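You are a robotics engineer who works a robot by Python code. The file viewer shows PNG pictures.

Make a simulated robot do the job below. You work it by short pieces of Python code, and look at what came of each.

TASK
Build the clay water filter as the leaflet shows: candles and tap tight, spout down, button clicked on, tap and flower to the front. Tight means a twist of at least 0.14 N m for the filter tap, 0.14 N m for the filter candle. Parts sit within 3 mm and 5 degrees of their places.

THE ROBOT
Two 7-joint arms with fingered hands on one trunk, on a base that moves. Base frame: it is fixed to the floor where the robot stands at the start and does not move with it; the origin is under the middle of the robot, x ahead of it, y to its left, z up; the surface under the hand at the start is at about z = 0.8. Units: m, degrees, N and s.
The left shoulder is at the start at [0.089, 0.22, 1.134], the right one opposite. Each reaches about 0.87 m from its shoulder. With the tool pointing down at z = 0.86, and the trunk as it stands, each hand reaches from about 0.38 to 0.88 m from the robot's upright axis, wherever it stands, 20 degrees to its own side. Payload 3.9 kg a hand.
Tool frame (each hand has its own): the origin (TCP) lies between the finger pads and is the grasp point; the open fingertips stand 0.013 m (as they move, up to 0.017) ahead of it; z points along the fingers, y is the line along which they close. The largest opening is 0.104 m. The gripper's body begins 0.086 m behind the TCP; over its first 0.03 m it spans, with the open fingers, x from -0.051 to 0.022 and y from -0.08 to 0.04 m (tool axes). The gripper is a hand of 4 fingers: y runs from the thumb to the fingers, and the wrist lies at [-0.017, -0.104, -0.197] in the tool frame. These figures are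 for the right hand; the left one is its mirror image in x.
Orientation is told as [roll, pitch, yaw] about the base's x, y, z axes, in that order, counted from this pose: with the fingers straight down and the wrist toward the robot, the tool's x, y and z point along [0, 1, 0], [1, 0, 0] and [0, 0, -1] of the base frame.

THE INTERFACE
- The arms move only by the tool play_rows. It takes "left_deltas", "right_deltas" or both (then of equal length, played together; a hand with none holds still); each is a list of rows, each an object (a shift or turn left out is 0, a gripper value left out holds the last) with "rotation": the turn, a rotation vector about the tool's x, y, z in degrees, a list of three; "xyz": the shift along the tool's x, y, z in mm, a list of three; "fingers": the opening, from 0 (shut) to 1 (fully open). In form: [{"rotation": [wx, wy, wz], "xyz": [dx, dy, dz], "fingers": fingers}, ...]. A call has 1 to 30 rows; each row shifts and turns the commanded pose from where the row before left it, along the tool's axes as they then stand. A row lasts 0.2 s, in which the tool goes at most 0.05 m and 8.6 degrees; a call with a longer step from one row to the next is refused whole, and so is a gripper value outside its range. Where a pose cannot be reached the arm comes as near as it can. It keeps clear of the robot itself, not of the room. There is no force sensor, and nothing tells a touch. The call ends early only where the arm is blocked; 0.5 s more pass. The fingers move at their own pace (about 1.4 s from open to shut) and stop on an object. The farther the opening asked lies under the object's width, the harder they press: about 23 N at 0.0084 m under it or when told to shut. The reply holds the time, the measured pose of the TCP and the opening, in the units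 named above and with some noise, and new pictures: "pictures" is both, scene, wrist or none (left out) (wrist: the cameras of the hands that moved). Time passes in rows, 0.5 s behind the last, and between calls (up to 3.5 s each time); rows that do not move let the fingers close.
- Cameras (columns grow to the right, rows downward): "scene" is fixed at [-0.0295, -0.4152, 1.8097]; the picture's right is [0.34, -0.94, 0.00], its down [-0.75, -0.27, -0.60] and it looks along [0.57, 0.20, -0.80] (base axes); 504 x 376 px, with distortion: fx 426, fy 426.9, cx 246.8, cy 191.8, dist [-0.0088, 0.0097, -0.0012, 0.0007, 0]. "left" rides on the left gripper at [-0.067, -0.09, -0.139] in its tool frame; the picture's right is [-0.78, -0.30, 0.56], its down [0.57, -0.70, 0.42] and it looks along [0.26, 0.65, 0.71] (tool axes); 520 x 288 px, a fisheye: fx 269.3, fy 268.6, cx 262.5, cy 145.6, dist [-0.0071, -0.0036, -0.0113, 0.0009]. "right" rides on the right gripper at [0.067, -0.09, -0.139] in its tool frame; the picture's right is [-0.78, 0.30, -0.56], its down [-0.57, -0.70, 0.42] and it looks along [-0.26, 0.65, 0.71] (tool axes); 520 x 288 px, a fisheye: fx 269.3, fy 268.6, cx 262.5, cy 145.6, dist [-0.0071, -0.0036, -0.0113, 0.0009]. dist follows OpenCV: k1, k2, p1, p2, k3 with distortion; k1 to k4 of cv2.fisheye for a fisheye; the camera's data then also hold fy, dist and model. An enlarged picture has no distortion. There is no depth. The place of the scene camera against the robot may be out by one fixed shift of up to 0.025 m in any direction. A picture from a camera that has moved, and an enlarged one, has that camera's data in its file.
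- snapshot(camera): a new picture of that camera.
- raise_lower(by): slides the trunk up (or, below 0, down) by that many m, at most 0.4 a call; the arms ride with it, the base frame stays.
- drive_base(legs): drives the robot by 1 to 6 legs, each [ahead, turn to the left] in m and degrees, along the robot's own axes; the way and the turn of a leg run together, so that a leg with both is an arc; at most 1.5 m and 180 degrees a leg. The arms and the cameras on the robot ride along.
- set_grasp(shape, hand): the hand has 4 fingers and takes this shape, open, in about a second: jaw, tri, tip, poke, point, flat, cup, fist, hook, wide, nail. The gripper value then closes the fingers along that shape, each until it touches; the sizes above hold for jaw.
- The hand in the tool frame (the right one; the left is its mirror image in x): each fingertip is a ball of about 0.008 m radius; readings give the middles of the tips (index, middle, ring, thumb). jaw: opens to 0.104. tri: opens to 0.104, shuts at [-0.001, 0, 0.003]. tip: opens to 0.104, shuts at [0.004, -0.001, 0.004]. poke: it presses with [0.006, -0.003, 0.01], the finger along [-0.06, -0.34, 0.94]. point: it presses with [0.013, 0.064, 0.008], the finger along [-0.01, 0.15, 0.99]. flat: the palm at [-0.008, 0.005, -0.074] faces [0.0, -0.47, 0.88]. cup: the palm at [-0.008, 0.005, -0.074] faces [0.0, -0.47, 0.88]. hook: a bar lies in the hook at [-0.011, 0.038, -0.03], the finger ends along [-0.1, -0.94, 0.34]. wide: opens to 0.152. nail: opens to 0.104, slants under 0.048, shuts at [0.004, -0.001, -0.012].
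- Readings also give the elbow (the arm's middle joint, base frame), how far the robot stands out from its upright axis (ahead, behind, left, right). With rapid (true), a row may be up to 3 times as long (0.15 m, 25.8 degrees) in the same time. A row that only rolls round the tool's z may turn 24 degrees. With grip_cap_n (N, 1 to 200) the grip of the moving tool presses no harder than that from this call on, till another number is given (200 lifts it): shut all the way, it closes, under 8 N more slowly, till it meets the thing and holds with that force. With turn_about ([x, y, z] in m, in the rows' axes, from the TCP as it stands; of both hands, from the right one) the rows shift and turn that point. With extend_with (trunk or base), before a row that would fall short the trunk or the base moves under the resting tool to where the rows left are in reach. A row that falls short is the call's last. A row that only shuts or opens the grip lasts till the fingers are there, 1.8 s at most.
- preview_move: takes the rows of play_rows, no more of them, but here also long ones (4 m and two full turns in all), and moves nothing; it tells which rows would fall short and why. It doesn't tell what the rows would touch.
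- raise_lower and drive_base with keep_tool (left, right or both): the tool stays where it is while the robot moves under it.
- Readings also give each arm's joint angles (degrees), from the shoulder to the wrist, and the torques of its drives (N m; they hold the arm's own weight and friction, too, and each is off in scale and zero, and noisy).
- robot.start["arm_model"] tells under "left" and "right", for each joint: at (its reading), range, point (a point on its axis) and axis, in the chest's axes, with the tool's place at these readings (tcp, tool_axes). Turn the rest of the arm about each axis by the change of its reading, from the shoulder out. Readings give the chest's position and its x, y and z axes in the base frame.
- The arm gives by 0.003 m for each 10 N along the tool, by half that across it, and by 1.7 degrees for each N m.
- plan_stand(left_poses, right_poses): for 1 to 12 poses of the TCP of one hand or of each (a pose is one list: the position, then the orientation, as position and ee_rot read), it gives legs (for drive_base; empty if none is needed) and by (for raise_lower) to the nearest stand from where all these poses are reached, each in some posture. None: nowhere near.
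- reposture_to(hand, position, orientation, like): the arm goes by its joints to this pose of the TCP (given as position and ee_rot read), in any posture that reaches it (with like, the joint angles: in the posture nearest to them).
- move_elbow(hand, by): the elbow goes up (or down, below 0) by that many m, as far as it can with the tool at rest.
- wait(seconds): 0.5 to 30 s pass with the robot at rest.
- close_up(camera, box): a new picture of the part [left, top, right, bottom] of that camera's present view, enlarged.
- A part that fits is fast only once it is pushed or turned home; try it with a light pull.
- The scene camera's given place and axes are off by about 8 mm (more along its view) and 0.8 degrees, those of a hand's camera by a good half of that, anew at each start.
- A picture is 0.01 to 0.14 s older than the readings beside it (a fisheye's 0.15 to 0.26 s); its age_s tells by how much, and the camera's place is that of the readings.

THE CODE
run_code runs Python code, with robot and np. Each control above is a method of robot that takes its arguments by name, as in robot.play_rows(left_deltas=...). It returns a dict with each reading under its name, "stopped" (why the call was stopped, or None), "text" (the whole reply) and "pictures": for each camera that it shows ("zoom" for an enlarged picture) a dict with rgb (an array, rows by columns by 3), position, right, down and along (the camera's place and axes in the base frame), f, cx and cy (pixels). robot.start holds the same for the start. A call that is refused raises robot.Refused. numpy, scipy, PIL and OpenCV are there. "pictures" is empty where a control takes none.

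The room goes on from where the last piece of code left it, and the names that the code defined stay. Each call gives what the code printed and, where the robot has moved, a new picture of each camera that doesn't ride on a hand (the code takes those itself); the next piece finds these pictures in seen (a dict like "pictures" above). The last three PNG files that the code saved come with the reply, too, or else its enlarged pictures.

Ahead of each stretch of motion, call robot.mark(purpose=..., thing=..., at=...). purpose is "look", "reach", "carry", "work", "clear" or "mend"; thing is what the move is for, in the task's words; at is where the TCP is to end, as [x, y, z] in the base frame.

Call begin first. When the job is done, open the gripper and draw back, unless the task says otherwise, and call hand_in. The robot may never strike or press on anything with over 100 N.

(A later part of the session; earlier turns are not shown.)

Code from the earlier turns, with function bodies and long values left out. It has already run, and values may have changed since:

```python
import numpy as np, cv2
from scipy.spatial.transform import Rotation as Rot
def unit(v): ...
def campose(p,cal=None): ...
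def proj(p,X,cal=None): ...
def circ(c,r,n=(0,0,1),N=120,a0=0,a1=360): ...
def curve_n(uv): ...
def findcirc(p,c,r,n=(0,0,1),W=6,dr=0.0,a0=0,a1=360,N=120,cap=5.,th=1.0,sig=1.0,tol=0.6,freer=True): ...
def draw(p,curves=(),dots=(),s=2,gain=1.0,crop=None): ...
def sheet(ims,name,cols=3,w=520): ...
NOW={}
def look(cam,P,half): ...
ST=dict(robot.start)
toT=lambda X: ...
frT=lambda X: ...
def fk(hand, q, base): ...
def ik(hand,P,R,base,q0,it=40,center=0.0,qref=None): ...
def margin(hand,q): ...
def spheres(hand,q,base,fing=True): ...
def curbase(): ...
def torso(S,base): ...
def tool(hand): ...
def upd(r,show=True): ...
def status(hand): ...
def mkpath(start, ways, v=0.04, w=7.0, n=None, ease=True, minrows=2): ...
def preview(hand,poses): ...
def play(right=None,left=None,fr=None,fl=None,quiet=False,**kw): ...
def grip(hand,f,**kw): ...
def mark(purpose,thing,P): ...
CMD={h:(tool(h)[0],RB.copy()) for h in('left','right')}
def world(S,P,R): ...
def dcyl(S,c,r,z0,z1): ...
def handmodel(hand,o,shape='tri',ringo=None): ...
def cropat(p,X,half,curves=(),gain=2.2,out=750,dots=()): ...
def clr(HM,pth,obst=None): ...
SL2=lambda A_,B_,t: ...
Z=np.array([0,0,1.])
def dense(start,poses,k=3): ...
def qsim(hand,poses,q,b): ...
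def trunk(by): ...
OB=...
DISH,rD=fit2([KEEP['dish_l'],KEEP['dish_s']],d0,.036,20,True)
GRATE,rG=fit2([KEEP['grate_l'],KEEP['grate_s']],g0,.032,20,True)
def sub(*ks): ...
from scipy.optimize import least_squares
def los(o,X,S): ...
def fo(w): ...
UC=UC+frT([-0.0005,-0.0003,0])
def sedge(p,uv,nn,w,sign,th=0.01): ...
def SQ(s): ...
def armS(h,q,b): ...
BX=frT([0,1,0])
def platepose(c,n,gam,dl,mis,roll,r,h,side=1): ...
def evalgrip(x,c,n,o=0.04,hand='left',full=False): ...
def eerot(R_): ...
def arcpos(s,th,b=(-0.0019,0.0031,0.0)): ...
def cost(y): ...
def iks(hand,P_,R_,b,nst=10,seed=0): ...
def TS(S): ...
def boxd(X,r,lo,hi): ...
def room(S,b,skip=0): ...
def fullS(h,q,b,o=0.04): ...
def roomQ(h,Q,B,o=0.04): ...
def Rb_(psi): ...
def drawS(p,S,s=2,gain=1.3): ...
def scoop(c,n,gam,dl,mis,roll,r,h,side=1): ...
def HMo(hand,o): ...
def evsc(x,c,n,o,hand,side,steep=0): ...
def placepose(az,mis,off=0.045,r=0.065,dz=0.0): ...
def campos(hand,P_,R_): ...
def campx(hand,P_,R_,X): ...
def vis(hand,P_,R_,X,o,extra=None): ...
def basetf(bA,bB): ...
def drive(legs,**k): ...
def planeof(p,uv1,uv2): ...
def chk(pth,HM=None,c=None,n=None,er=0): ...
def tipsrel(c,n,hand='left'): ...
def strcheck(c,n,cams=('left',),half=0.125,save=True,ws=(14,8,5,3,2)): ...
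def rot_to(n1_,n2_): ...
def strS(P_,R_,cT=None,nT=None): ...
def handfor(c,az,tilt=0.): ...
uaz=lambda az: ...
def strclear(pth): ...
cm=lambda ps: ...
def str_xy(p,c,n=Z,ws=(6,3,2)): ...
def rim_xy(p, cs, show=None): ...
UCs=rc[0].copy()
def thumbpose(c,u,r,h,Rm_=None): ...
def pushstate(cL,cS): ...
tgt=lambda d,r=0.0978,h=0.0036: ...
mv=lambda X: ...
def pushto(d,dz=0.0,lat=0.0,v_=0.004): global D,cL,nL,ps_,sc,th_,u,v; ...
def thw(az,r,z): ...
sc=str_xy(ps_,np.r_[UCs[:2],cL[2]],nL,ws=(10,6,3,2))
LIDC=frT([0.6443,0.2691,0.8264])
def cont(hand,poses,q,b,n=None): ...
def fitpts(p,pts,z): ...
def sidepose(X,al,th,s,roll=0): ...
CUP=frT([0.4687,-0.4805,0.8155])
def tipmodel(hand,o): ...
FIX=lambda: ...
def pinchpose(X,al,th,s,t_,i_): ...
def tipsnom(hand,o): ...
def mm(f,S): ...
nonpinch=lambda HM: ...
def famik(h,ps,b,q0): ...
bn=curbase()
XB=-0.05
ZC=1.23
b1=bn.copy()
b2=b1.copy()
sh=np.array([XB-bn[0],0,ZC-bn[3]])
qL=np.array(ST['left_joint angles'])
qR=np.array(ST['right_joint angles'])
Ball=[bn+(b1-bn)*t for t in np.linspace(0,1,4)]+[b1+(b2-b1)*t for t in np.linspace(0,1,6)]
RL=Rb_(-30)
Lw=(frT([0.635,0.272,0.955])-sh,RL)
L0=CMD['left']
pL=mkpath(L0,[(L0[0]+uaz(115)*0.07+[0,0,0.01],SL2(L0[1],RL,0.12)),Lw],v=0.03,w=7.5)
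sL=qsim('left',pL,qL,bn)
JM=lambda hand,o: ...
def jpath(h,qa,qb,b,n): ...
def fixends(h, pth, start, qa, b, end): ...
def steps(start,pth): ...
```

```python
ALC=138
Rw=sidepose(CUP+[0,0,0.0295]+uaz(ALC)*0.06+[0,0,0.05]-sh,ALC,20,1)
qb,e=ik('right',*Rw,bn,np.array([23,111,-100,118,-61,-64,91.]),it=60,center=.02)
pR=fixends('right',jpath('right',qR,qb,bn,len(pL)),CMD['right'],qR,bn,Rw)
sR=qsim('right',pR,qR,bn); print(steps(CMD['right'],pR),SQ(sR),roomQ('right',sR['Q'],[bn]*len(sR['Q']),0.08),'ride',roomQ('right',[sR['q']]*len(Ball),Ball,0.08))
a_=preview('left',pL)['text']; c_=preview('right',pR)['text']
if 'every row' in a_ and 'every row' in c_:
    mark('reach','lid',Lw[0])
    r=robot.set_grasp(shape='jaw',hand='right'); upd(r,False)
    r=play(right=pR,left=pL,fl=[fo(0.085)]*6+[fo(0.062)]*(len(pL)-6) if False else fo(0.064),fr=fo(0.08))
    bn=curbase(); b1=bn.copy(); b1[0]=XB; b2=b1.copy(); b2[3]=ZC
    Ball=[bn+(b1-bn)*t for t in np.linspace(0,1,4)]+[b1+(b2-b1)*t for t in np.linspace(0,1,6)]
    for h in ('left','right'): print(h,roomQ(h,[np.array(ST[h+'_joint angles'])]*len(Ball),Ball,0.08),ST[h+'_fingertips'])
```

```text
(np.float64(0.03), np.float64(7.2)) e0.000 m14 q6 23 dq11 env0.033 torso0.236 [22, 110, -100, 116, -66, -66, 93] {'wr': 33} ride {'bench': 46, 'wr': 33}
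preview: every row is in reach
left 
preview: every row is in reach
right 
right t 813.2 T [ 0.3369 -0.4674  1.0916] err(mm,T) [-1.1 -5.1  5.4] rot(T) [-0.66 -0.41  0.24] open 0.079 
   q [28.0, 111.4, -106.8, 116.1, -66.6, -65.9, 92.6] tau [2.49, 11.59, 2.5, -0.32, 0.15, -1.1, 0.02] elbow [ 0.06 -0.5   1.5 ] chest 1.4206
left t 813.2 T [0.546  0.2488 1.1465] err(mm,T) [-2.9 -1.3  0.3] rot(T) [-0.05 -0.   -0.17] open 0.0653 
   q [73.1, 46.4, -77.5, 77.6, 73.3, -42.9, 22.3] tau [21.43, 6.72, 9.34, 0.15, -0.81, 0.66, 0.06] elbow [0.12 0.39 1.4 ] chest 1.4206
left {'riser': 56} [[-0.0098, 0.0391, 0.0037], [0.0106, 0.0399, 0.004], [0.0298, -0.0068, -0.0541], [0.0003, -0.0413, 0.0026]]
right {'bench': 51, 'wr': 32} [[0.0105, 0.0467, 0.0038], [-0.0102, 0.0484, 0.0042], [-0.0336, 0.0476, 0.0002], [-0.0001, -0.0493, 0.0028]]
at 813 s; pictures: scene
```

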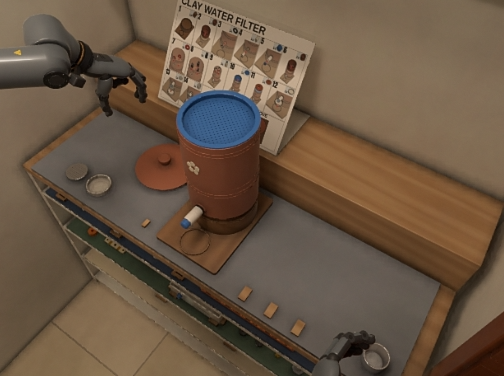

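```python
qR=np.array(ST['right_joint angles']); cc=min(OB['cup'](np.vstack([armS('right',qR,b),world(JM('right',0.08),*fk('right',qR,b)[:2])])) for b in Ball); print('cup',cc)
if cc>0.012:
    mark('reach','lid',frT([0.635,0.272,0.955]))
    r=drive([[round(XB-bn[0],3),0]])
    bn=curbase(); b2=bn.copy(); b2[3]=ZC; Ball=[bn+(b2-bn)*t for t in np.linspace(0,1,6)]
    qR=np.array(ST['right_joint angles']); cc=min(OB['cup'](np.vstack([armS('right',qR,b),world(JM('right',0.08),*fk('right',qR,b)[:2])])) for b in Ball); print('cup',cc)
    if cc>0.01 and r['stopped'] is None:
        r=trunk(round(ZC-bn[3],3)); NOW.clear()
```

```text
cup 0.042153804645777754
stopped None base [-0.0417 -0.0006  0.      1.42  ] [-0.0463, 0.0039, 0.0]
left t 814.9 T [0.6367 0.2712 1.1433] err(mm,T) [-5.8 -1.3 -2.3] rot(T) [-0.16  0.39 -0.03] open 0.0653 
   q [73.0, 46.4, -77.5, 77.5, 73.4, -43.0, 22.2] tau [22.41, 6.81, 9.42, 0.46, -0.77, 0.54, -0.05] elbow [0.2  0.41 1.4 ] chest 1.42
right t 814.9 T [ 0.4284 -0.4447  1.0902] err(mm,T) [-1.9 -5.2  4.6] rot(T) [-0.58  0.14  0.21] open 0.079 
   q [28.1, 111.6, -106.6, 116.2, -66.6, -65.5, 92.8] tau [2.66, 12.36, 1.47, -0.28, 0.07, -1.12, 0.06] elbow [ 0.15 -0.48  1.5 ] chest 1.42
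cup 0.04312622765442634
dz -0.18920000000000003
left t 817.9 T [0.6329 0.2706 0.9573] err(mm,T) [-9.6 -1.9  1.7] rot(T) [-0.13  0.03 -0.11] open 0.0653 
   q [73.1, 46.4, -77.5, 77.5, 73.4, -43.0, 22.2] tau [20.84, 6.14, 8.89, 0.13, -0.92, 0.75, -0.01] elbow [0.2  0.41 1.21] chest 1.2308
right t 817.9 T [ 0.4234 -0.4459  0.9024] err(mm,T) [-6.9 -6.4  6.8] rot(T) [-0.5  -0.13  0.16] open 0.079 
   q [28.9, 111.8, -107.4, 116.3, -66.7, -65.3, 92.8] tau [1.91, 11.78, 2.38, -1.01, 0.07, -1.31, 0.19] elbow [ 0.15 -0.48  1.31] chest 1.2308
at 818 s; pictures: scene
```

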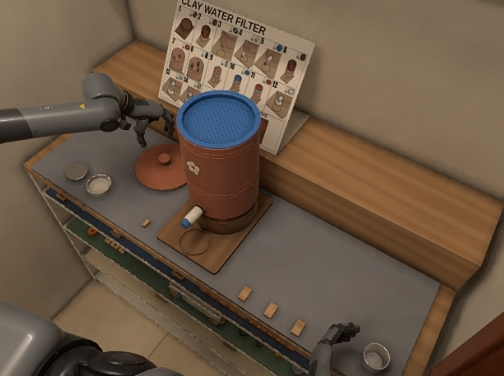

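```python
bs=curbase(); print(bs,ST['chest axes']); dxy=np.r_[bs[:2]-bn[:2],0]
for h in CMD: CMD[h]=(CMD[h][0]+dxy,CMD[h][1])
status('left'); status('right')
NOW.clear()
KN=np.r_[LIDC[:2],0.8625]
pl1=look('left',LIDC,0.105); plk=look('left',KN,0.03)
o1=findcirc(pl1,LIDC,0.092,W=14,th=.5,freer=False); print('edge',toT(o1['c']).round(4),o1['k'],round(o1['rms'],2))
o2=findcirc(plk,KN,0.0188,W=20,th=.3,freer=False); print('knob',toT(o2['c']).round(4),o2['k'],round(o2['rms'],2))
draw(pl1,[circ(o1['c'],0.092,Z,120),circ(np.r_[o1['c'][:2],0.8625],0.0188,Z,40),circ(np.r_[o1['c'][:2],0.8672],0.0118,Z,30),circ(np.r_[o1['c'][:2],0.8435],0.015,Z,30)],s=2,gain=1.5).save('lid.png')
cropat(plk,KN-[0,0,0.008],0.028,[circ(np.r_[o1['c'][:2],0.8625],0.0188,Z,60),circ(np.r_[o1['c'][:2],0.8672],0.0118,Z,40),circ(np.r_[o1['c'][:2],0.8435],0.015,Z,40)],gain=1.7).save('knob.png')
```

```text
[-0.0499 -0.      0.      1.2308] [[1.0, -0.001, 0.0001], [0.001, 1.0, 0.0], [-0.0001, 0.0, 1.0]]
left t 817.9 T [0.6329 0.2706 0.9573] err(mm,T) [-1.5 -0.4  1.7] rot(T) [-0.13  0.03 -0.11] open 0.0653 
   q [73.1, 46.4, -77.5, 77.5, 73.4, -43.0, 22.2] tau [20.84, 6.14, 8.89, 0.13, -0.92, 0.75, -0.01] elbow [0.2  0.41 1.21] chest 1.2308
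right t 817.9 T [ 0.4234 -0.4459  0.9024] err(mm,T) [ 1.2 -5.   6.8] rot(T) [-0.5  -0.13  0.16] open 0.079 
   q [28.9, 111.8, -107.4, 116.3, -66.7, -65.3, 92.8] tau [1.91, 11.78, 2.38, -1.01, 0.07, -1.31, 0.19] elbow [ 0.15 -0.48  1.31] chest 1.2308
edge [0.6451 0.2698 0.8264] 76 0.31
knob [0.6446 0.2697 0.8625] 67 0.32
at 818 s; pictures: lid.png, knob.png
```

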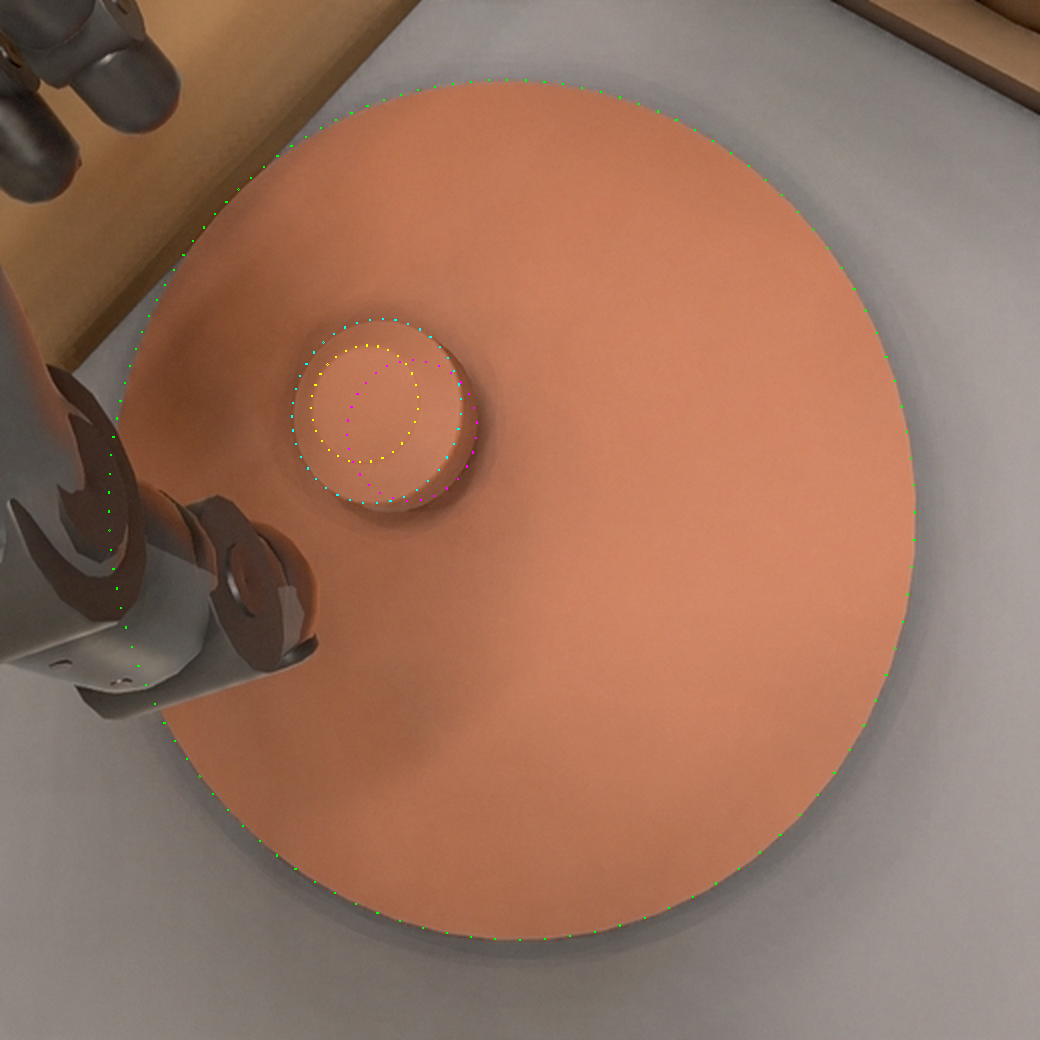

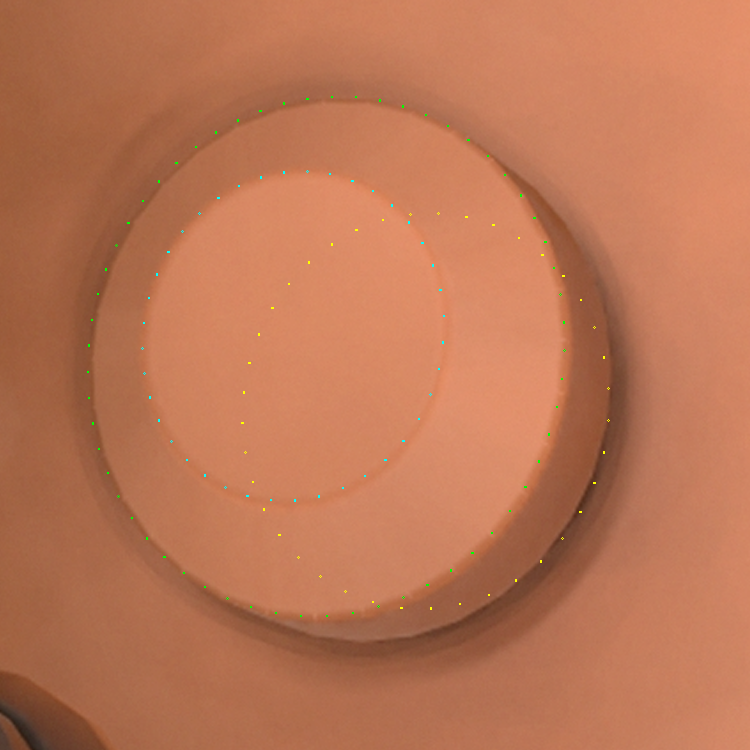

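```python
LIDH=(o1['c']+np.r_[o2['c'][:2],0.8264])/2
Pm,Rm=tool('left'); erL=Pm-CMD['left'][0]
Xg=np.r_[LIDH[:2],0.8545]-RL@np.array([0.001,-0.001,0.004])
erL=frT([-0.0018,-0.0006,0.0012])
pL=mkpath(CMD['left'],[(Xg+[0,0,0.035]-erL,RL),(Xg-erL,RL)],v=0.02)
mark('reach','lid',Xg)
r=play(left=pL,fl=fo(0.058))
Pm,Rm=tool('left'); print('off',toT(Pm-Xg)*1e3, 'tips z',(Pm+np.array(ST['left_fingertips'])@Rm.T)[:,2].round(4))
NOW.clear(); plk=look('left',KN,0.045); o2=findcirc(plk,np.r_[LIDH[:2],0.8625],0.0188,W=12,th=.3,freer=False); print('knob',toT(o2['c']).round(4),o2['k'],'in tool',((o2['c']-Pm)@Rm).round(4))
psk=look('scene',KN,0.05)
sheet([draw(plk,[circ(o2['c'],0.0188,Z,60)],s=1.4,gain=1.5),draw(psk,[],s=1.4,gain=1.5)],'knob.png',2,720)
```

```text
left t 820.4 T [0.6453 0.2678 0.8581] err(mm,T) [-2.1 -1.3  0.8] rot(T) [-0.03  0.01 -0.14] open 0.0584 
   q [66.7, 35.2, -79.0, 62.1, 71.5, -34.9, 16.8] tau [22.02, 6.66, 7.65, 0.98, -0.87, 0.73, -0.03] elbow [0.22 0.37 1.16] chest 1.2308
off [-0.2788 -0.7149 -0.4415] tips z [0.8542 0.8536 0.9121 0.8553]
knob [0.6442 0.2703 0.8625] 49 in tool [ 0.0021 -0.0017 -0.0044]
at 820 s; pictures: scene, knob.png
```

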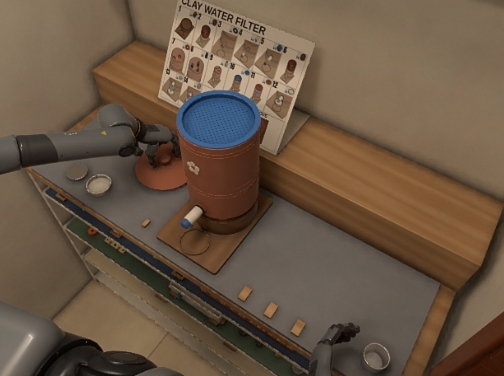

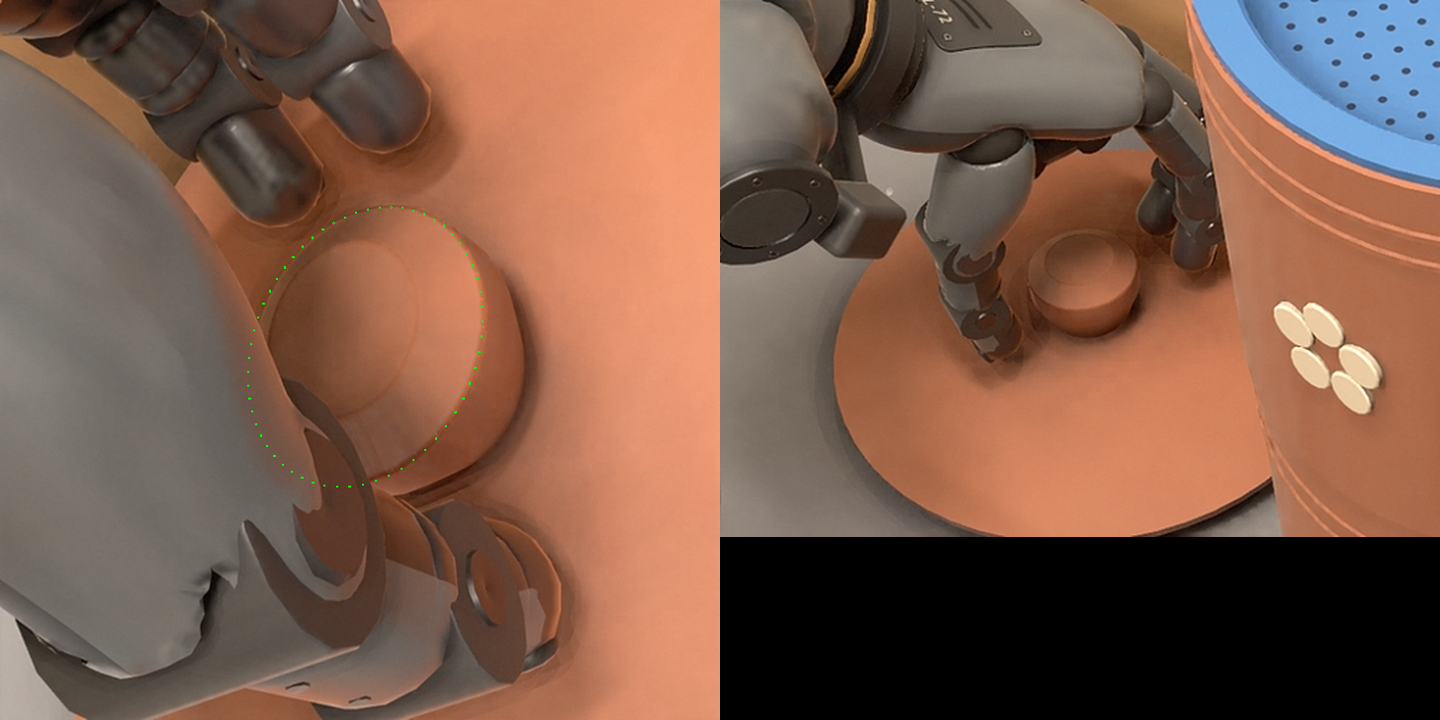

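```python
mark('carry','lid',Xg+[0,0,0.04])
r=grip('left',0.0,grip_cap_n=18)
P0=CMD['left'][0]; t0=np.array(ST['left_joint torques'])
pL=mkpath(CMD['left'],[(P0+frT([-0.002,0,0.015]),RL),(P0+frT([-0.012,0,0.045]),RL)],v=0.012)
r=play(left=pL); print(ST['left_fingertips'])
def lidfit(c,n,cams=('left',),ws=(12,6,3,2),save='lid.png'):
    NOW.clear(); PP={k:look(k,c,0.11) for k in cams}; t=np.radians(np.arange(0,360,2.))
    def geo(x):
        nn=unit(n+frT([x[3],x[4],0])/57.3); e1=unit(np.cross(BX,nn)); e2=np.cross(nn,e1); return c+x[:3]/1e3,nn,np.outer(np.cos(t),e1)+np.outer(np.sin(t),e2)
    x=np.zeros(5); Pm,Rm=tool('left'); HS=world(HMo('left',0.036)[:-4],Pm,Rm)*[1,1,1,1.25]
    for w in ws:
        ob=[]
        for k,p in PP.items():
            cc,nn,U=geo(x); X=cc+0.092*U; uv=proj(p,X); cn=curve_n(uv); q,ok=sedge(p,uv,cn,w,0,0.012); o=campose(p)[0]
            ok&=np.array([los(o,y,HS)>0 for y in X]); ob.append((k,q,cn,ok))
        f=lambda y:np.concatenate([(((proj(PP[k],geo(y)[0]+0.092*geo(y)[2])-q)*cn).sum(1))[ok] for k,q,cn,ok in ob]+[y*0.02])
        s_=least_squares(f,x,loss='cauchy',f_scale=max(0.6,w/6)); x=s_.x
    cc,nn,U=geo(x); print('lid',toT(cc).round(4),'n',toT(nn).round(3),'tilt %.1f'%np.degrees(np.arccos(nn[2])),[int(o_[3].sum()) for o_ in ob],np.median(abs(s_.fun)).round(2),'in tool',((cc-Pm)@Rm).round(4))
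    if save: sheet([draw(p,[cc+0.092*U],s=1.6,gain=1.5) for p in PP.values()],save,len(PP),820)
    return cc,nn
Pm,Rm=tool('left')
cl,nl=lidfit(Pm+Rm@np.array([0.001,-0.001,0.0317]),Z)
```

```text
left t 822.3 T [0.6453 0.2678 0.8576] err(mm,T) [-2.1 -1.3  0.3] rot(T) [-0.06 -0.01 -0.11] open 0.0284 
   q [66.6, 35.1, -79.0, 61.8, 71.6, -34.9, 16.6] tau [23.12, 6.98, 8.18, -0.16, -0.89, 0.74, -0.13] elbow [0.22 0.37 1.16] chest 1.2308
   tips [[-0.009, 0.0208, 0.0043], [0.0106, 0.021, 0.004], [0.0311, -0.0062, -0.0586], [0.0002, -0.0258, 0.0031]]
left t 824.3 T [0.6354 0.2681 0.9024] err(mm,T) [ 0.1 -1.   0.1] rot(T) [-0.19 -0.03 -0.24] open 0.0269 
   q [69.4, 42.2, -79.2, 72.4, 70.6, -38.3, 21.9] tau [25.28, 7.55, 10.81, 0.48, -1.09, 1.17, 0.08] elbow [0.21 0.4  1.19] chest 1.23
[[-0.009, 0.0208, 0.0043], [0.0107, 0.0214, 0.0045], [0.03, -0.0043, -0.0638], [0.0017, -0.0248, 0.003]]
lid [0.6359 0.27   0.8695] n [0.008 0.01  1.   ] tilt 0.8 [86] 0.19 in tool [ 0.002  -0.0001  0.0329]
at 824 s; pictures: scene, lid.png
```

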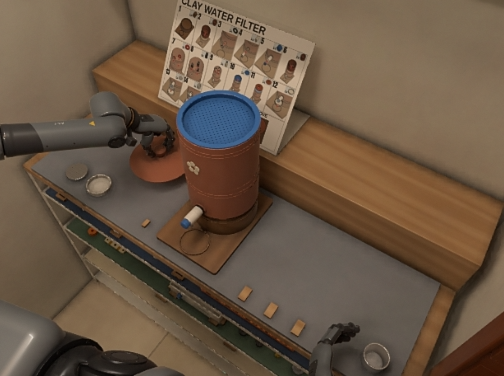

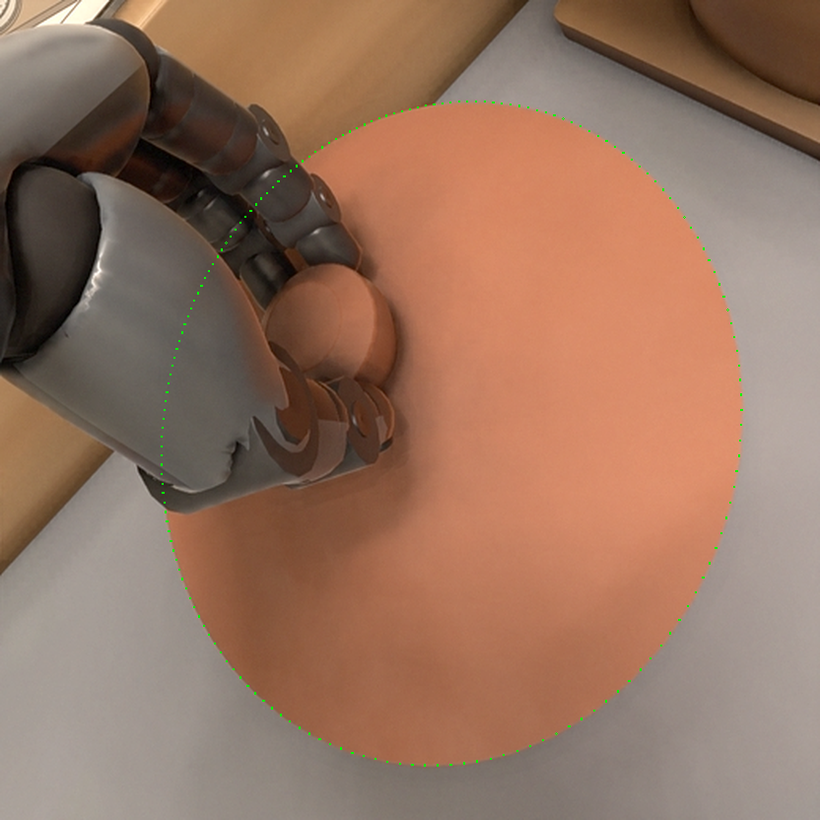

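```python
Pm,Rm=tool('left'); cLT=(cl-Pm)@Rm; nLT=nl@Rm
STRs=sc[0].copy()     # strainer centre as the scene camera sees it
print('strainer',toT(STRs).round(4),'pot',toT(UCs).round(4))
erL=frT([-0.001,-0.001,0.0003]); RL2=Rb_(-36)
lp=lambda c,R_=RL:(np.asarray(c)-R_@cLT-erL,R_)
pL=mkpath(CMD['left'],[lp(frT([0.61,0.262,1.08])),lp(frT([0.607,0.245,1.185]),SL2(RL,RL2,.4)),lp(frT([0.612,0.15,1.205]),SL2(RL,RL2,.7)),lp(np.r_[STRs[:2],1.193],RL2)],v=0.028)
def lidS(P_,R_):
    c=P_+R_@cLT; return np.vstack([np.c_[circ(c-[0,0,0.0015],0.0905,Z,48),np.full(48,0.0015)],np.c_[circ(c-[0,0,0.0095],0.075,Z,48),np.full(48,0.0015)]])
cl_=np.array([[OB[k](lidS(P_+erL,R_)) for k in ('pots','riser')] for P_,R_ in dense(CMD['left'],pL)]); print(len(pL),cl_.min(0))
b=curbase(); s=qsim('left',pL,np.array(ST['left_joint angles']),b); print(SQ(s),roomQ('left',s['Q'],[b]*len(s['Q']),0.036))
if 'every row' in preview('left',pL)['text'] and cl_.min()>0.012:
    mark('carry','lid',pL[-1][0])
    r=play(left=pL); print(ST['left_fingertips'])
    Pm,Rm=tool('left'); cl,nl=lidfit(Pm+Rm@cLT,Rm@nLT,('left',),ws=(8,4,2),save=None)
    cls,nls=lidfit(cl,nl,('scene',),ws=(8,4,2),save=None)
    ps_=look('scene',(cl+UC)/2,0.12); draw(ps_,[circ(cl,0.092,nl,120),circ(STRs,0.091,Z,120)],s=2,gain=1.5).save('fl_s.png')
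    pl1=look('left',cl-[0,0,0.04],0.125); draw(pl1,[circ(cl,0.092,nl,120),circ(STRs,0.091,Z,120)],s=2,gain=1.5).save('fl_l.png')
```

```text
strainer [0.6193 0.035  1.1634] pot [0.6176 0.0347 1.1606]
21 [0.0184 0.0187]
e0.000 m45 q6 39 dq4 env0.084 torso0.132 [103, 28, -69, 71, 84, -69, 32] {'bench': 61, 'riser': 53, 'pot': 50}
preview: every row is in reach
left 
left t 829.7 T [0.6175 0.0341 1.2281] err(mm,T) [-2.1  0.   2.5] rot(T) [-0.01  0.17  0.02] open 0.0268 
   q [103.1, 29.4, -69.6, 72.6, 84.6, -68.2, 32.6] tau [24.5, 9.16, 10.41, -1.77, -1.45, 1.1, 0.1] elbow [0.26 0.3  1.34] chest 1.2321
[[-0.009, 0.0208, 0.0043], [0.0103, 0.0207, 0.0043], [0.0293, -0.0035, -0.0645], [0.0005, -0.0257, 0.0021]]
lid [0.6177 0.0354 1.1946] n [0.013 0.015 1.   ] tilt 1.1 [124] 0.19 in tool [ 0.0013 -0.0002  0.0335]
lid [0.6187 0.0366 1.1919] n [-0.001  0.003  1.   ] tilt 0.2 [142] 0.33 in tool [0.0028 0.0002 0.0361]
at 830 s; pictures: scene, fl_s.png, fl_l.png
```

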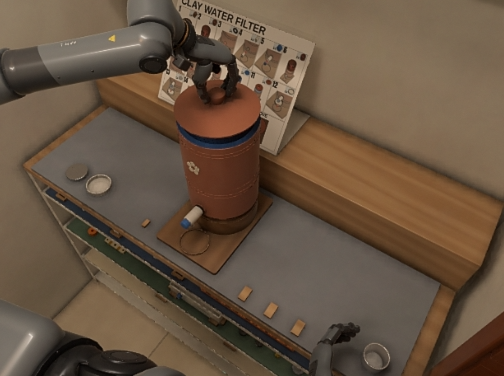

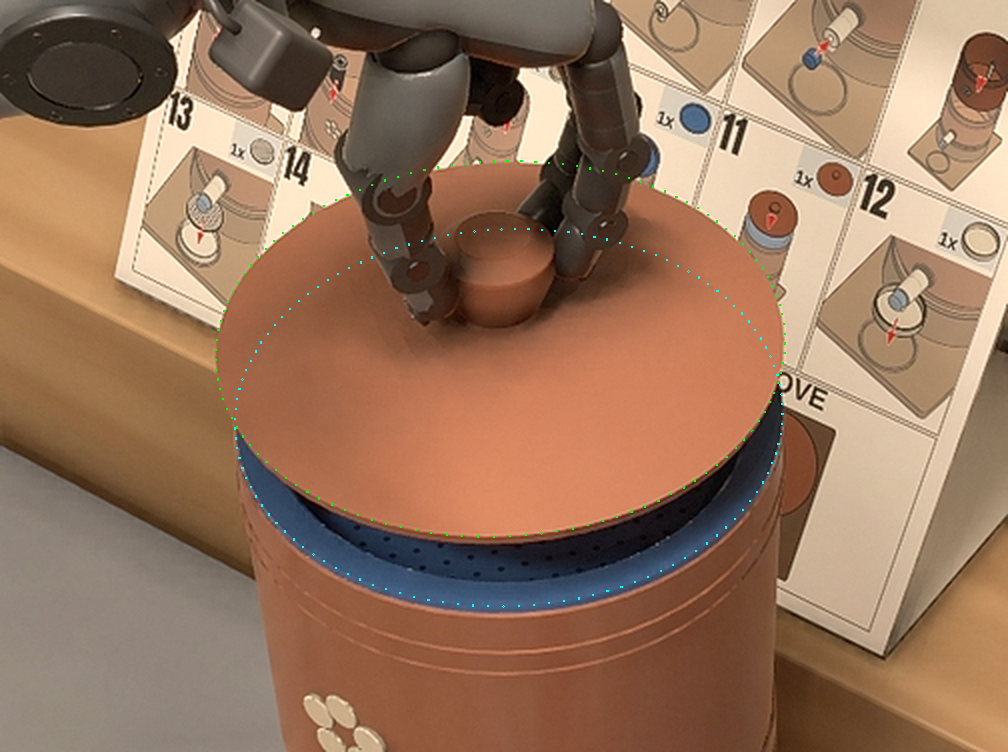

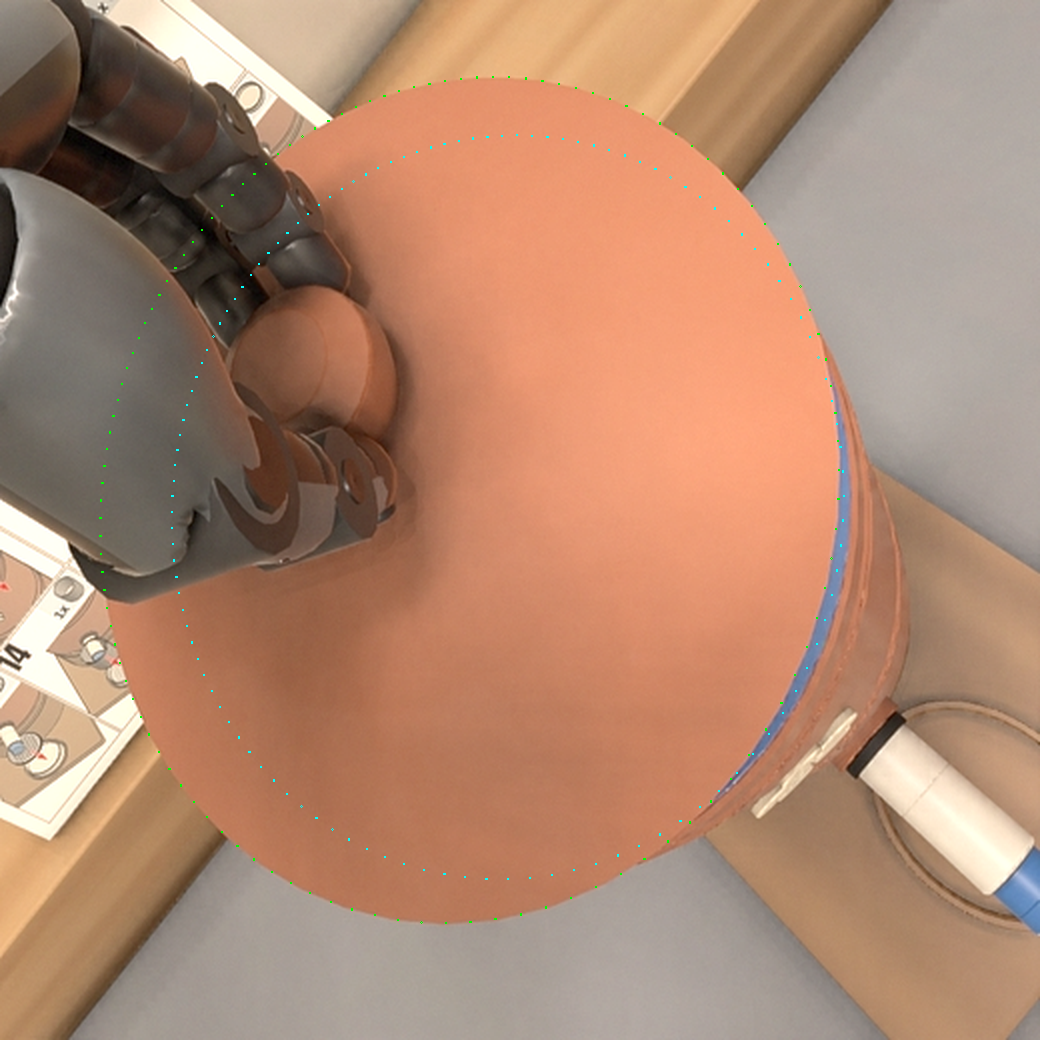

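```python
Pm,Rm=tool('left'); cLT=(cl-Pm)@Rm; nLT=nl@Rm; P0=CMD['left'][0]; Rc_=CMD['left'][1]
lat=frT([0.0010,-0.0006,0]); tA=np.array(ST['left_joint torques'])
pL=mkpath(CMD['left'],[(P0+lat+[0,0,1.181-cl[2]],Rc_),(P0+lat+[0,0,1.1705-cl[2]],Rc_)],v=0.006)
mark('carry','lid',pL[-1][0])
r=play(left=pL); print(ST['left_fingertips'])
Pm,Rm=tool('left'); cl,nl=lidfit(Pm+Rm@cLT,Rm@nLT,('left',),ws=(8,4,2),save=None)
ps_=look('scene',UC,0.11); draw(ps_,[],s=2,gain=1.5).save('fl_s.png')
```

```text
left t 831.6 T [0.6191 0.0341 1.2032] err(mm,T) [-1.6  0.6  1.7] rot(T) [ 0.11  0.14 -0.06] open 0.026 
   q [100.9, 29.5, -70.6, 74.5, 82.6, -66.4, 33.9] tau [23.83, 8.25, 10.86, -1.81, -1.51, 0.98, 0.07] elbow [0.26 0.3  1.33] chest 1.2321
[[-0.009, 0.0208, 0.0043], [0.0103, 0.0207, 0.0043], [0.0293, -0.0035, -0.0645], [0.0005, -0.0257, 0.0021]]
lid [0.6194 0.0361 1.1696] n [0.012 0.    1.   ] tilt 0.7 [125] 0.19 in tool [ 0.002  -0.0004  0.0336]
at 832 s; pictures: scene, fl_s.png
```

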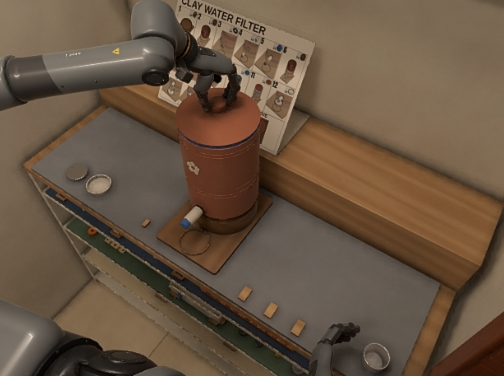

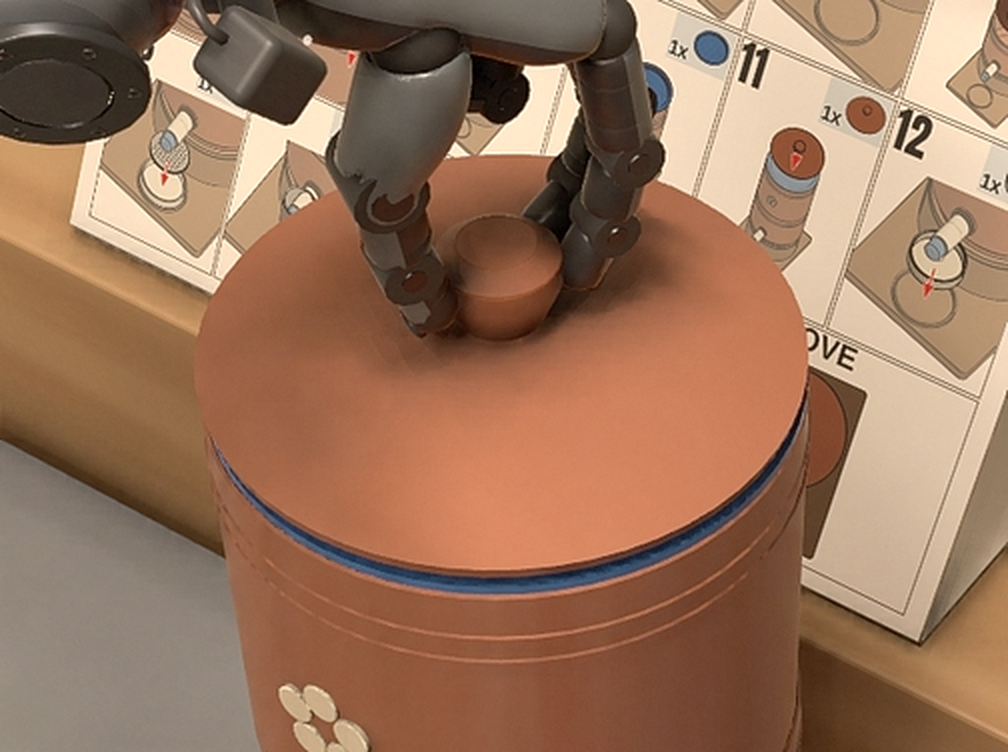

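```python
def lid_xy(p,c):
    t=np.radians(np.arange(0,360,2.)); U=np.c_[np.cos(t),np.sin(t),0*t]; x=np.zeros(2); o=campose(p)[0]; Pm,Rm=tool('left'); HS=world(HMo('left',0.05)[:-4],Pm,Rm)*[1,1,1,1.4]
    fr=np.array([los(o,y,HS)>0 for y in c+0.092*U])
    for w in (5,3,1.8):
        X=c+np.r_[x,0]/1e3+0.092*U; uv=proj(p,X); cn=curve_n(uv); q,ok=sedge(p,uv,cn,w,0,0.012); ok&=fr
        s_=least_squares(lambda y:(((proj(p,c+np.r_[y,0]/1e3+0.092*U)-q)*cn).sum(1))[ok],x,loss='cauchy',f_scale=0.6); x=s_.x
    return c+np.r_[x,0]/1e3,int(ok.sum()),float(np.median(abs(s_.fun)))
o=lid_xy(ps_,np.r_[cl[:2],cl[2]-0.0005]); print(toT(o[0]).round(4),o[1:])
aim=(STRs+UCs)/2; lat=np.r_[(aim-(o[0]+cl)/2)[:2],0]; print(toT(lat))
lat=np.clip(lat,-0.0012,0.0012)
P0=CMD['left'][0]
pL=mkpath(CMD['left'],[(P0+lat+[0,0,-0.0015],Rc_),(P0+lat+[0,0,-0.0042],Rc_)],v=0.002)
mark('carry','lid',pL[-1][0])
r=play(left=pL); print(ST['left_fingertips'])
Pm,Rm=tool('left'); cl,nl=lidfit(Pm+Rm@cLT,Rm@nLT,('left',),ws=(8,4,2),save=None)
ps_=look('scene',UC,0.11); o=lid_xy(ps_,np.r_[cl[:2],1.1665]); print(toT(o[0]).round(4),o[1:]); draw(ps_,[],s=2,gain=1.5).save('fl_s.png')
```

```text
[0.6201 0.0369 1.1691] (131, 0.5562449610264963)
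[-0.0013 -0.0017  0.    ]
left t 833.1 T [0.6169 0.0309 1.2006] err(mm,T) [-3.  -1.1  3.2] rot(T) [-0.06  0.    0.08] open 0.026 
   q [100.6, 29.7, -70.7, 75.3, 82.1, -66.1, 34.6] tau [22.78, 7.1, 9.86, -1.54, -1.07, 0.56, 0.11] elbow [0.26 0.3  1.33] chest 1.2321
[[-0.009, 0.0208, 0.0043], [0.0103, 0.0207, 0.0043], [0.0293, -0.0035, -0.0645], [0.0005, -0.0257, 0.0021]]
lid [0.6175 0.0329 1.1671] n [0.002 0.001 1.   ] tilt 0.1 [123] 0.18 in tool [ 0.0021 -0.0002  0.0334]
[0.619  0.035  1.1665] (136, 0.2070848502696524)
at 833 s; pictures: scene, fl_s.png
```

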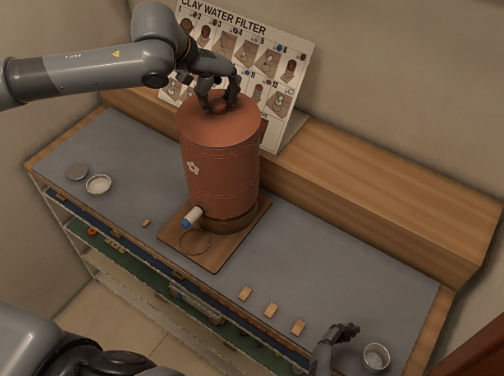

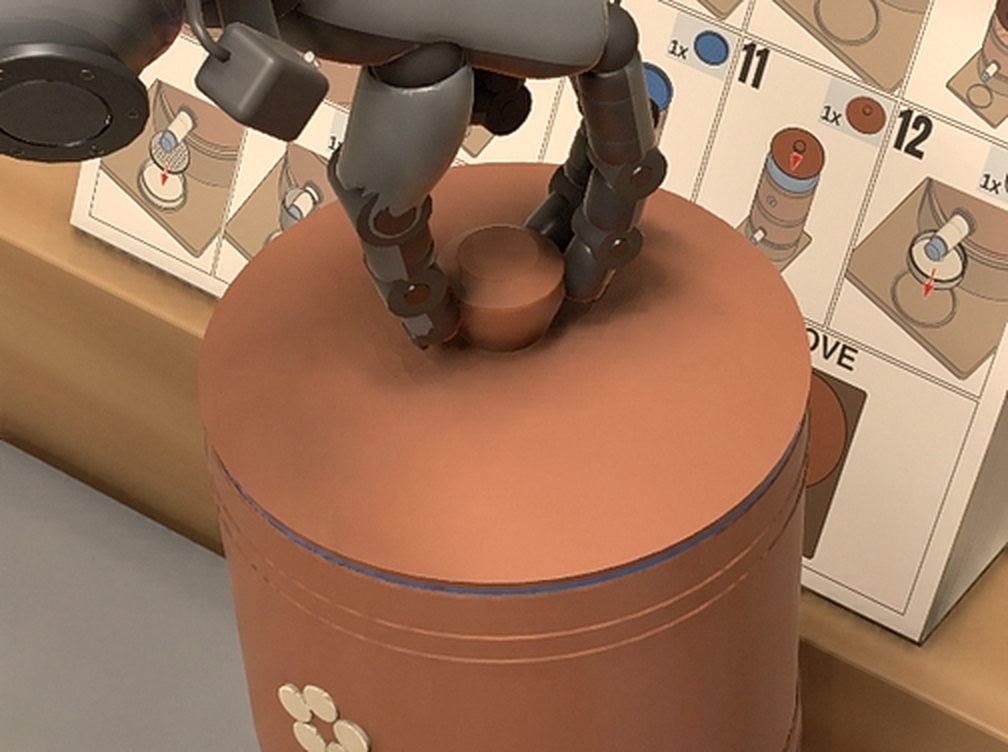

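```python
OB['lid']=lambda S:min(dcyl(S,UC,.093,1.15,1.169),dcyl(S,UC,.05,1.15,1.18),dcyl(S,UC,.0195,1.15,1.208))
def tipsJ(hand,o): h=o/2+0.008; sx=-1 if hand=='left' else 1; return np.array([0,-h-0.0005,0.0028]),np.array([sx*0.0103,h-0.0005,0.0038])
ALD=228; THD=20
tD=tipsJ('left',0.068)
def dishpose(c,al,zp,fw=0.002,tt=None,th=None): return pinchpose(np.r_[c[:2],zp]-uaz(al)*fw,al,THD if th is None else th,-1,*(tD if tt is None else tt))
gD=dishpose(DISH,ALD,0.8265)
preD=(gD[0]+uaz(ALD)*0.035+[0,0,0.055],gD[1])
b=curbase(); qL=np.array(ST['left_joint angles']); L0=CMD['left']
L1=(L0[0]+frT([-0.004,0.004,0.038]),L0[1]); q1,e=ik('left',*L1,b,qL,it=30)
for q0 in ([6,46,-44,93,-59,-32,31],[30,55,-72,100,-45,-35,20]):
    qb,e=ik('left',*preD,b,np.array(q0,float),it=60,center=.02)
    pj=fixends('left',jpath('left',q1,qb,b,22),L1,q1,b,preD)
    mid=[(frT([0.50,0.20,1.20]),pj[5][1]),(frT([0.45,0.32,1.02]),pj[13][1])]
    pL=mkpath(L0,[L1]+mid+[preD],v=0.032,w=7.5)
    s=qsim('left',pL,qL,b); print(np.round(qb),len(pL),steps(L0,pL),SQ(s),roomQ('left',s['Q'][3:],[b]*len(s['Q'][3:]),0.07))
    print('   ',np.round(s['Q'][::4]).astype(int).tolist()); print('   ',clr(HMo('left',0.064),dense(L0,pL),sub('pots','lid','dish','grate','table','tap')))
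```

```text
[  2.  49. -41. 103. -58. -34.  33.] 21 (np.float64(0.04), np.float64(7.2)) e0.000 m6 q6 57 dq14 env0.079 torso0.132 [45, 69, -94, 106, -48, -58, 62] {'bench': 43, 'pot': 47}
    [[101, 30, -71, 75, 82, -66, 35], [101, 39, -70, 87, 80, -68, 39], [91, 69, -69, 121, 69, -64, 47], [77, 84, -76, 137, 36, -58, 53], [54, 83, -86, 132, -15, -58, 65], [45, 70, -94, 109, -46, -58, 62]]
    {'pots': (26.4, 0), 'lid': (9.1, 0)}
[ 14.  60. -58. 104. -55. -44.  45.] 21 (np.float64(0.04), np.float64(6.7)) e0.000 m6 q6 60 dq13 env0.079 torso0.132 [51, 69, -102, 106, -47, -60, 65] {'bench': 43, 'pot': 46}
    [[101, 30, -71, 75, 82, -66, 35], [102, 38, -71, 87, 79, -69, 40], [94, 67, -72, 121, 67, -68, 50], [82, 80, -81, 136, 36, -67, 55], [63, 78, -94, 132, -11, -69, 63], [52, 70, -102, 109, -44, -61, 65]]
    {'pots': (26.4, 0), 'lid': (9.1, 0)}
at 833 s; pictures: none, as the robot has not moved
```

```python
qb,e=ik('left',*preD,b,np.array([30,55,-72,100,-45,-35,20.]),it=60,center=.02)
pj=fixends('left',jpath('left',q1,qb,b,22),L1,q1,b,preD)
print([toT(p_[0]).round(2).tolist() for p_ in pj[::3]])
for m1,m2,k1,k2 in [((0.59,0.20,1.22),(0.52,0.38,1.03),5,13),((0.585,0.22,1.21),(0.51,0.37,1.0),5,14)]:
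    pL=mkpath(L0,[L1,(frT(m1),pj[k1][1]),(frT(m2),pj[k2][1]),preD],v=0.032,w=7.5)
    s=qsim('left',pL,qL,b); print(len(pL),steps(L0,pL),SQ(s),roomQ('left',s['Q'][3:],[b]*len(s['Q'][3:]),0.07))
    print('   ',np.round(s['Q'][::4]).astype(int).tolist()); print('   ',clr(HMo('left',0.064),dense(L0,pL),sub('pots','lid','dish','grate','table','tap')))
print(preview('left',pL)['text'][:200])
print(clr(JM('left',0.104),[preD],sub('pots','lid','dish','grate','table','tap')))
```

```text
[[0.63, 0.05, 1.22], [0.66, 0.12, 1.18], [0.67, 0.21, 1.11], [0.66, 0.29, 1.05], [0.62, 0.34, 0.99], [0.56, 0.37, 0.94], [0.5, 0.37, 0.91], [0.46, 0.36, 0.89]]
22 (np.float64(0.04), np.float64(5.8)) e0.000 m24 q6 53 dq11 env0.079 torso0.133 [47, 69, -97, 106, -48, -59, 63] {'bench': 43, 'pot': 54}
    [[101, 30, -71, 75, 82, -66, 35], [102, 37, -71, 82, 79, -68, 37], [95, 59, -75, 103, 65, -65, 42], [83, 75, -81, 118, 38, -57, 45], [64, 77, -87, 118, -2, -55, 59], [50, 71, -95, 110, -39, -57, 63]]
    {'pots': (26.5, 0), 'lid': (9.3, 0)}
22 (np.float64(0.039), np.float64(6.1)) e0.000 m24 q6 55 dq11 env0.079 torso0.133 [47, 69, -97, 106, -47, -59, 63] {'bench': 43, 'pot': 51}
    [[101, 30, -71, 75, 82, -66, 35], [102, 36, -71, 82, 80, -68, 37], [94, 58, -73, 102, 68, -64, 40], [83, 73, -80, 117, 41, -58, 45], [64, 77, -87, 119, -2, -56, 58], [51, 71, -95, 110, -38, -58, 63]]
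    {'pots': (26.3, 0), 'lid': (9.3, 0)}
preview: every row is in reach
left 
every row is in reach
left fingertips at the last pose, as now bent (base frame): [[0.541, 0.216, 0.881], [0.545, 0.222, 0.899], [0.481, 0.213, 0.937], [0.515, 0.255, 0.884]]
{}
at 833 s; pictures: scene
```

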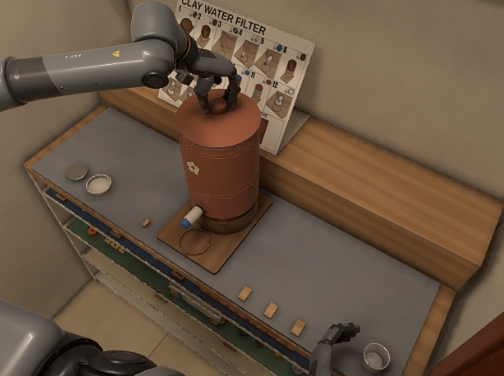

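```python
mark('clear','lid',L1[0])
r=play(left=[(L0[0]+[0,0,0.001],L0[1])]*2,fl=fo(0.064),settle=1,quiet=True); print(ST['left_opening'])
if ST['left_opening']>0.055:
    pL=mkpath(CMD['left'],[L1,(frT((0.585,0.22,1.21)),pj[5][1]),(frT((0.51,0.37,1.0)),pj[14][1]),preD],v=0.032,w=7.5)
    mark('reach','white dish',preD[0])
    r=play(left=pL,fl=fo(0.064))
    r=robot.set_grasp(shape='jaw',hand='left'); upd(r,False); print(ST['left_fingertips'],ST['left_opening'])
    NOW.clear()
    pd=look('left',DISH,0.07); psd=look('scene',DISH,0.06); ps_=look('scene',UC,0.11)
    o=lid_xy(ps_,np.r_[STRs[:2],1.1665]); print('lid',toT(o[0]).round(4),o[1:])
    draw(pd,[circ(DISH,0.036,Z,60),circ(GRATE,0.032,Z,60)],s=2,gain=1.5).save('d_l.png'); draw(psd,[circ(DISH,0.036,Z,60),circ(GRATE,0.032,Z,60)],s=2,gain=1.5).save('d_s.png'); draw(ps_,[],s=2,gain=1.5).save('fl_s.png')
```

```text
0.0617
left t 839.7 T [0.4525 0.3552 0.8895] err(mm,T) [-3.  -1.7  2. ] rot(T) [-0.07  0.12 -0.09] open 0.0616 
   q [50.7, 69.2, -101.7, 107.4, -46.4, -60.4, 64.4] tau [13.36, 7.03, 7.1, 2.29, -0.28, -0.94, 0.07] elbow [0.07 0.49 1.17] chest 1.2305
[[-0.0114, 0.0576, 0.0033], [0.0115, 0.06, 0.0043], [0.0334, 0.0509, 0.0027], [0.0003, -0.0594, 0.0017]] 0.1016
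lid [0.619  0.035  1.1665] (167, 0.20199368548460558)
at 841 s; pictures: scene, d_l.png, d_s.png, fl_s.png
```

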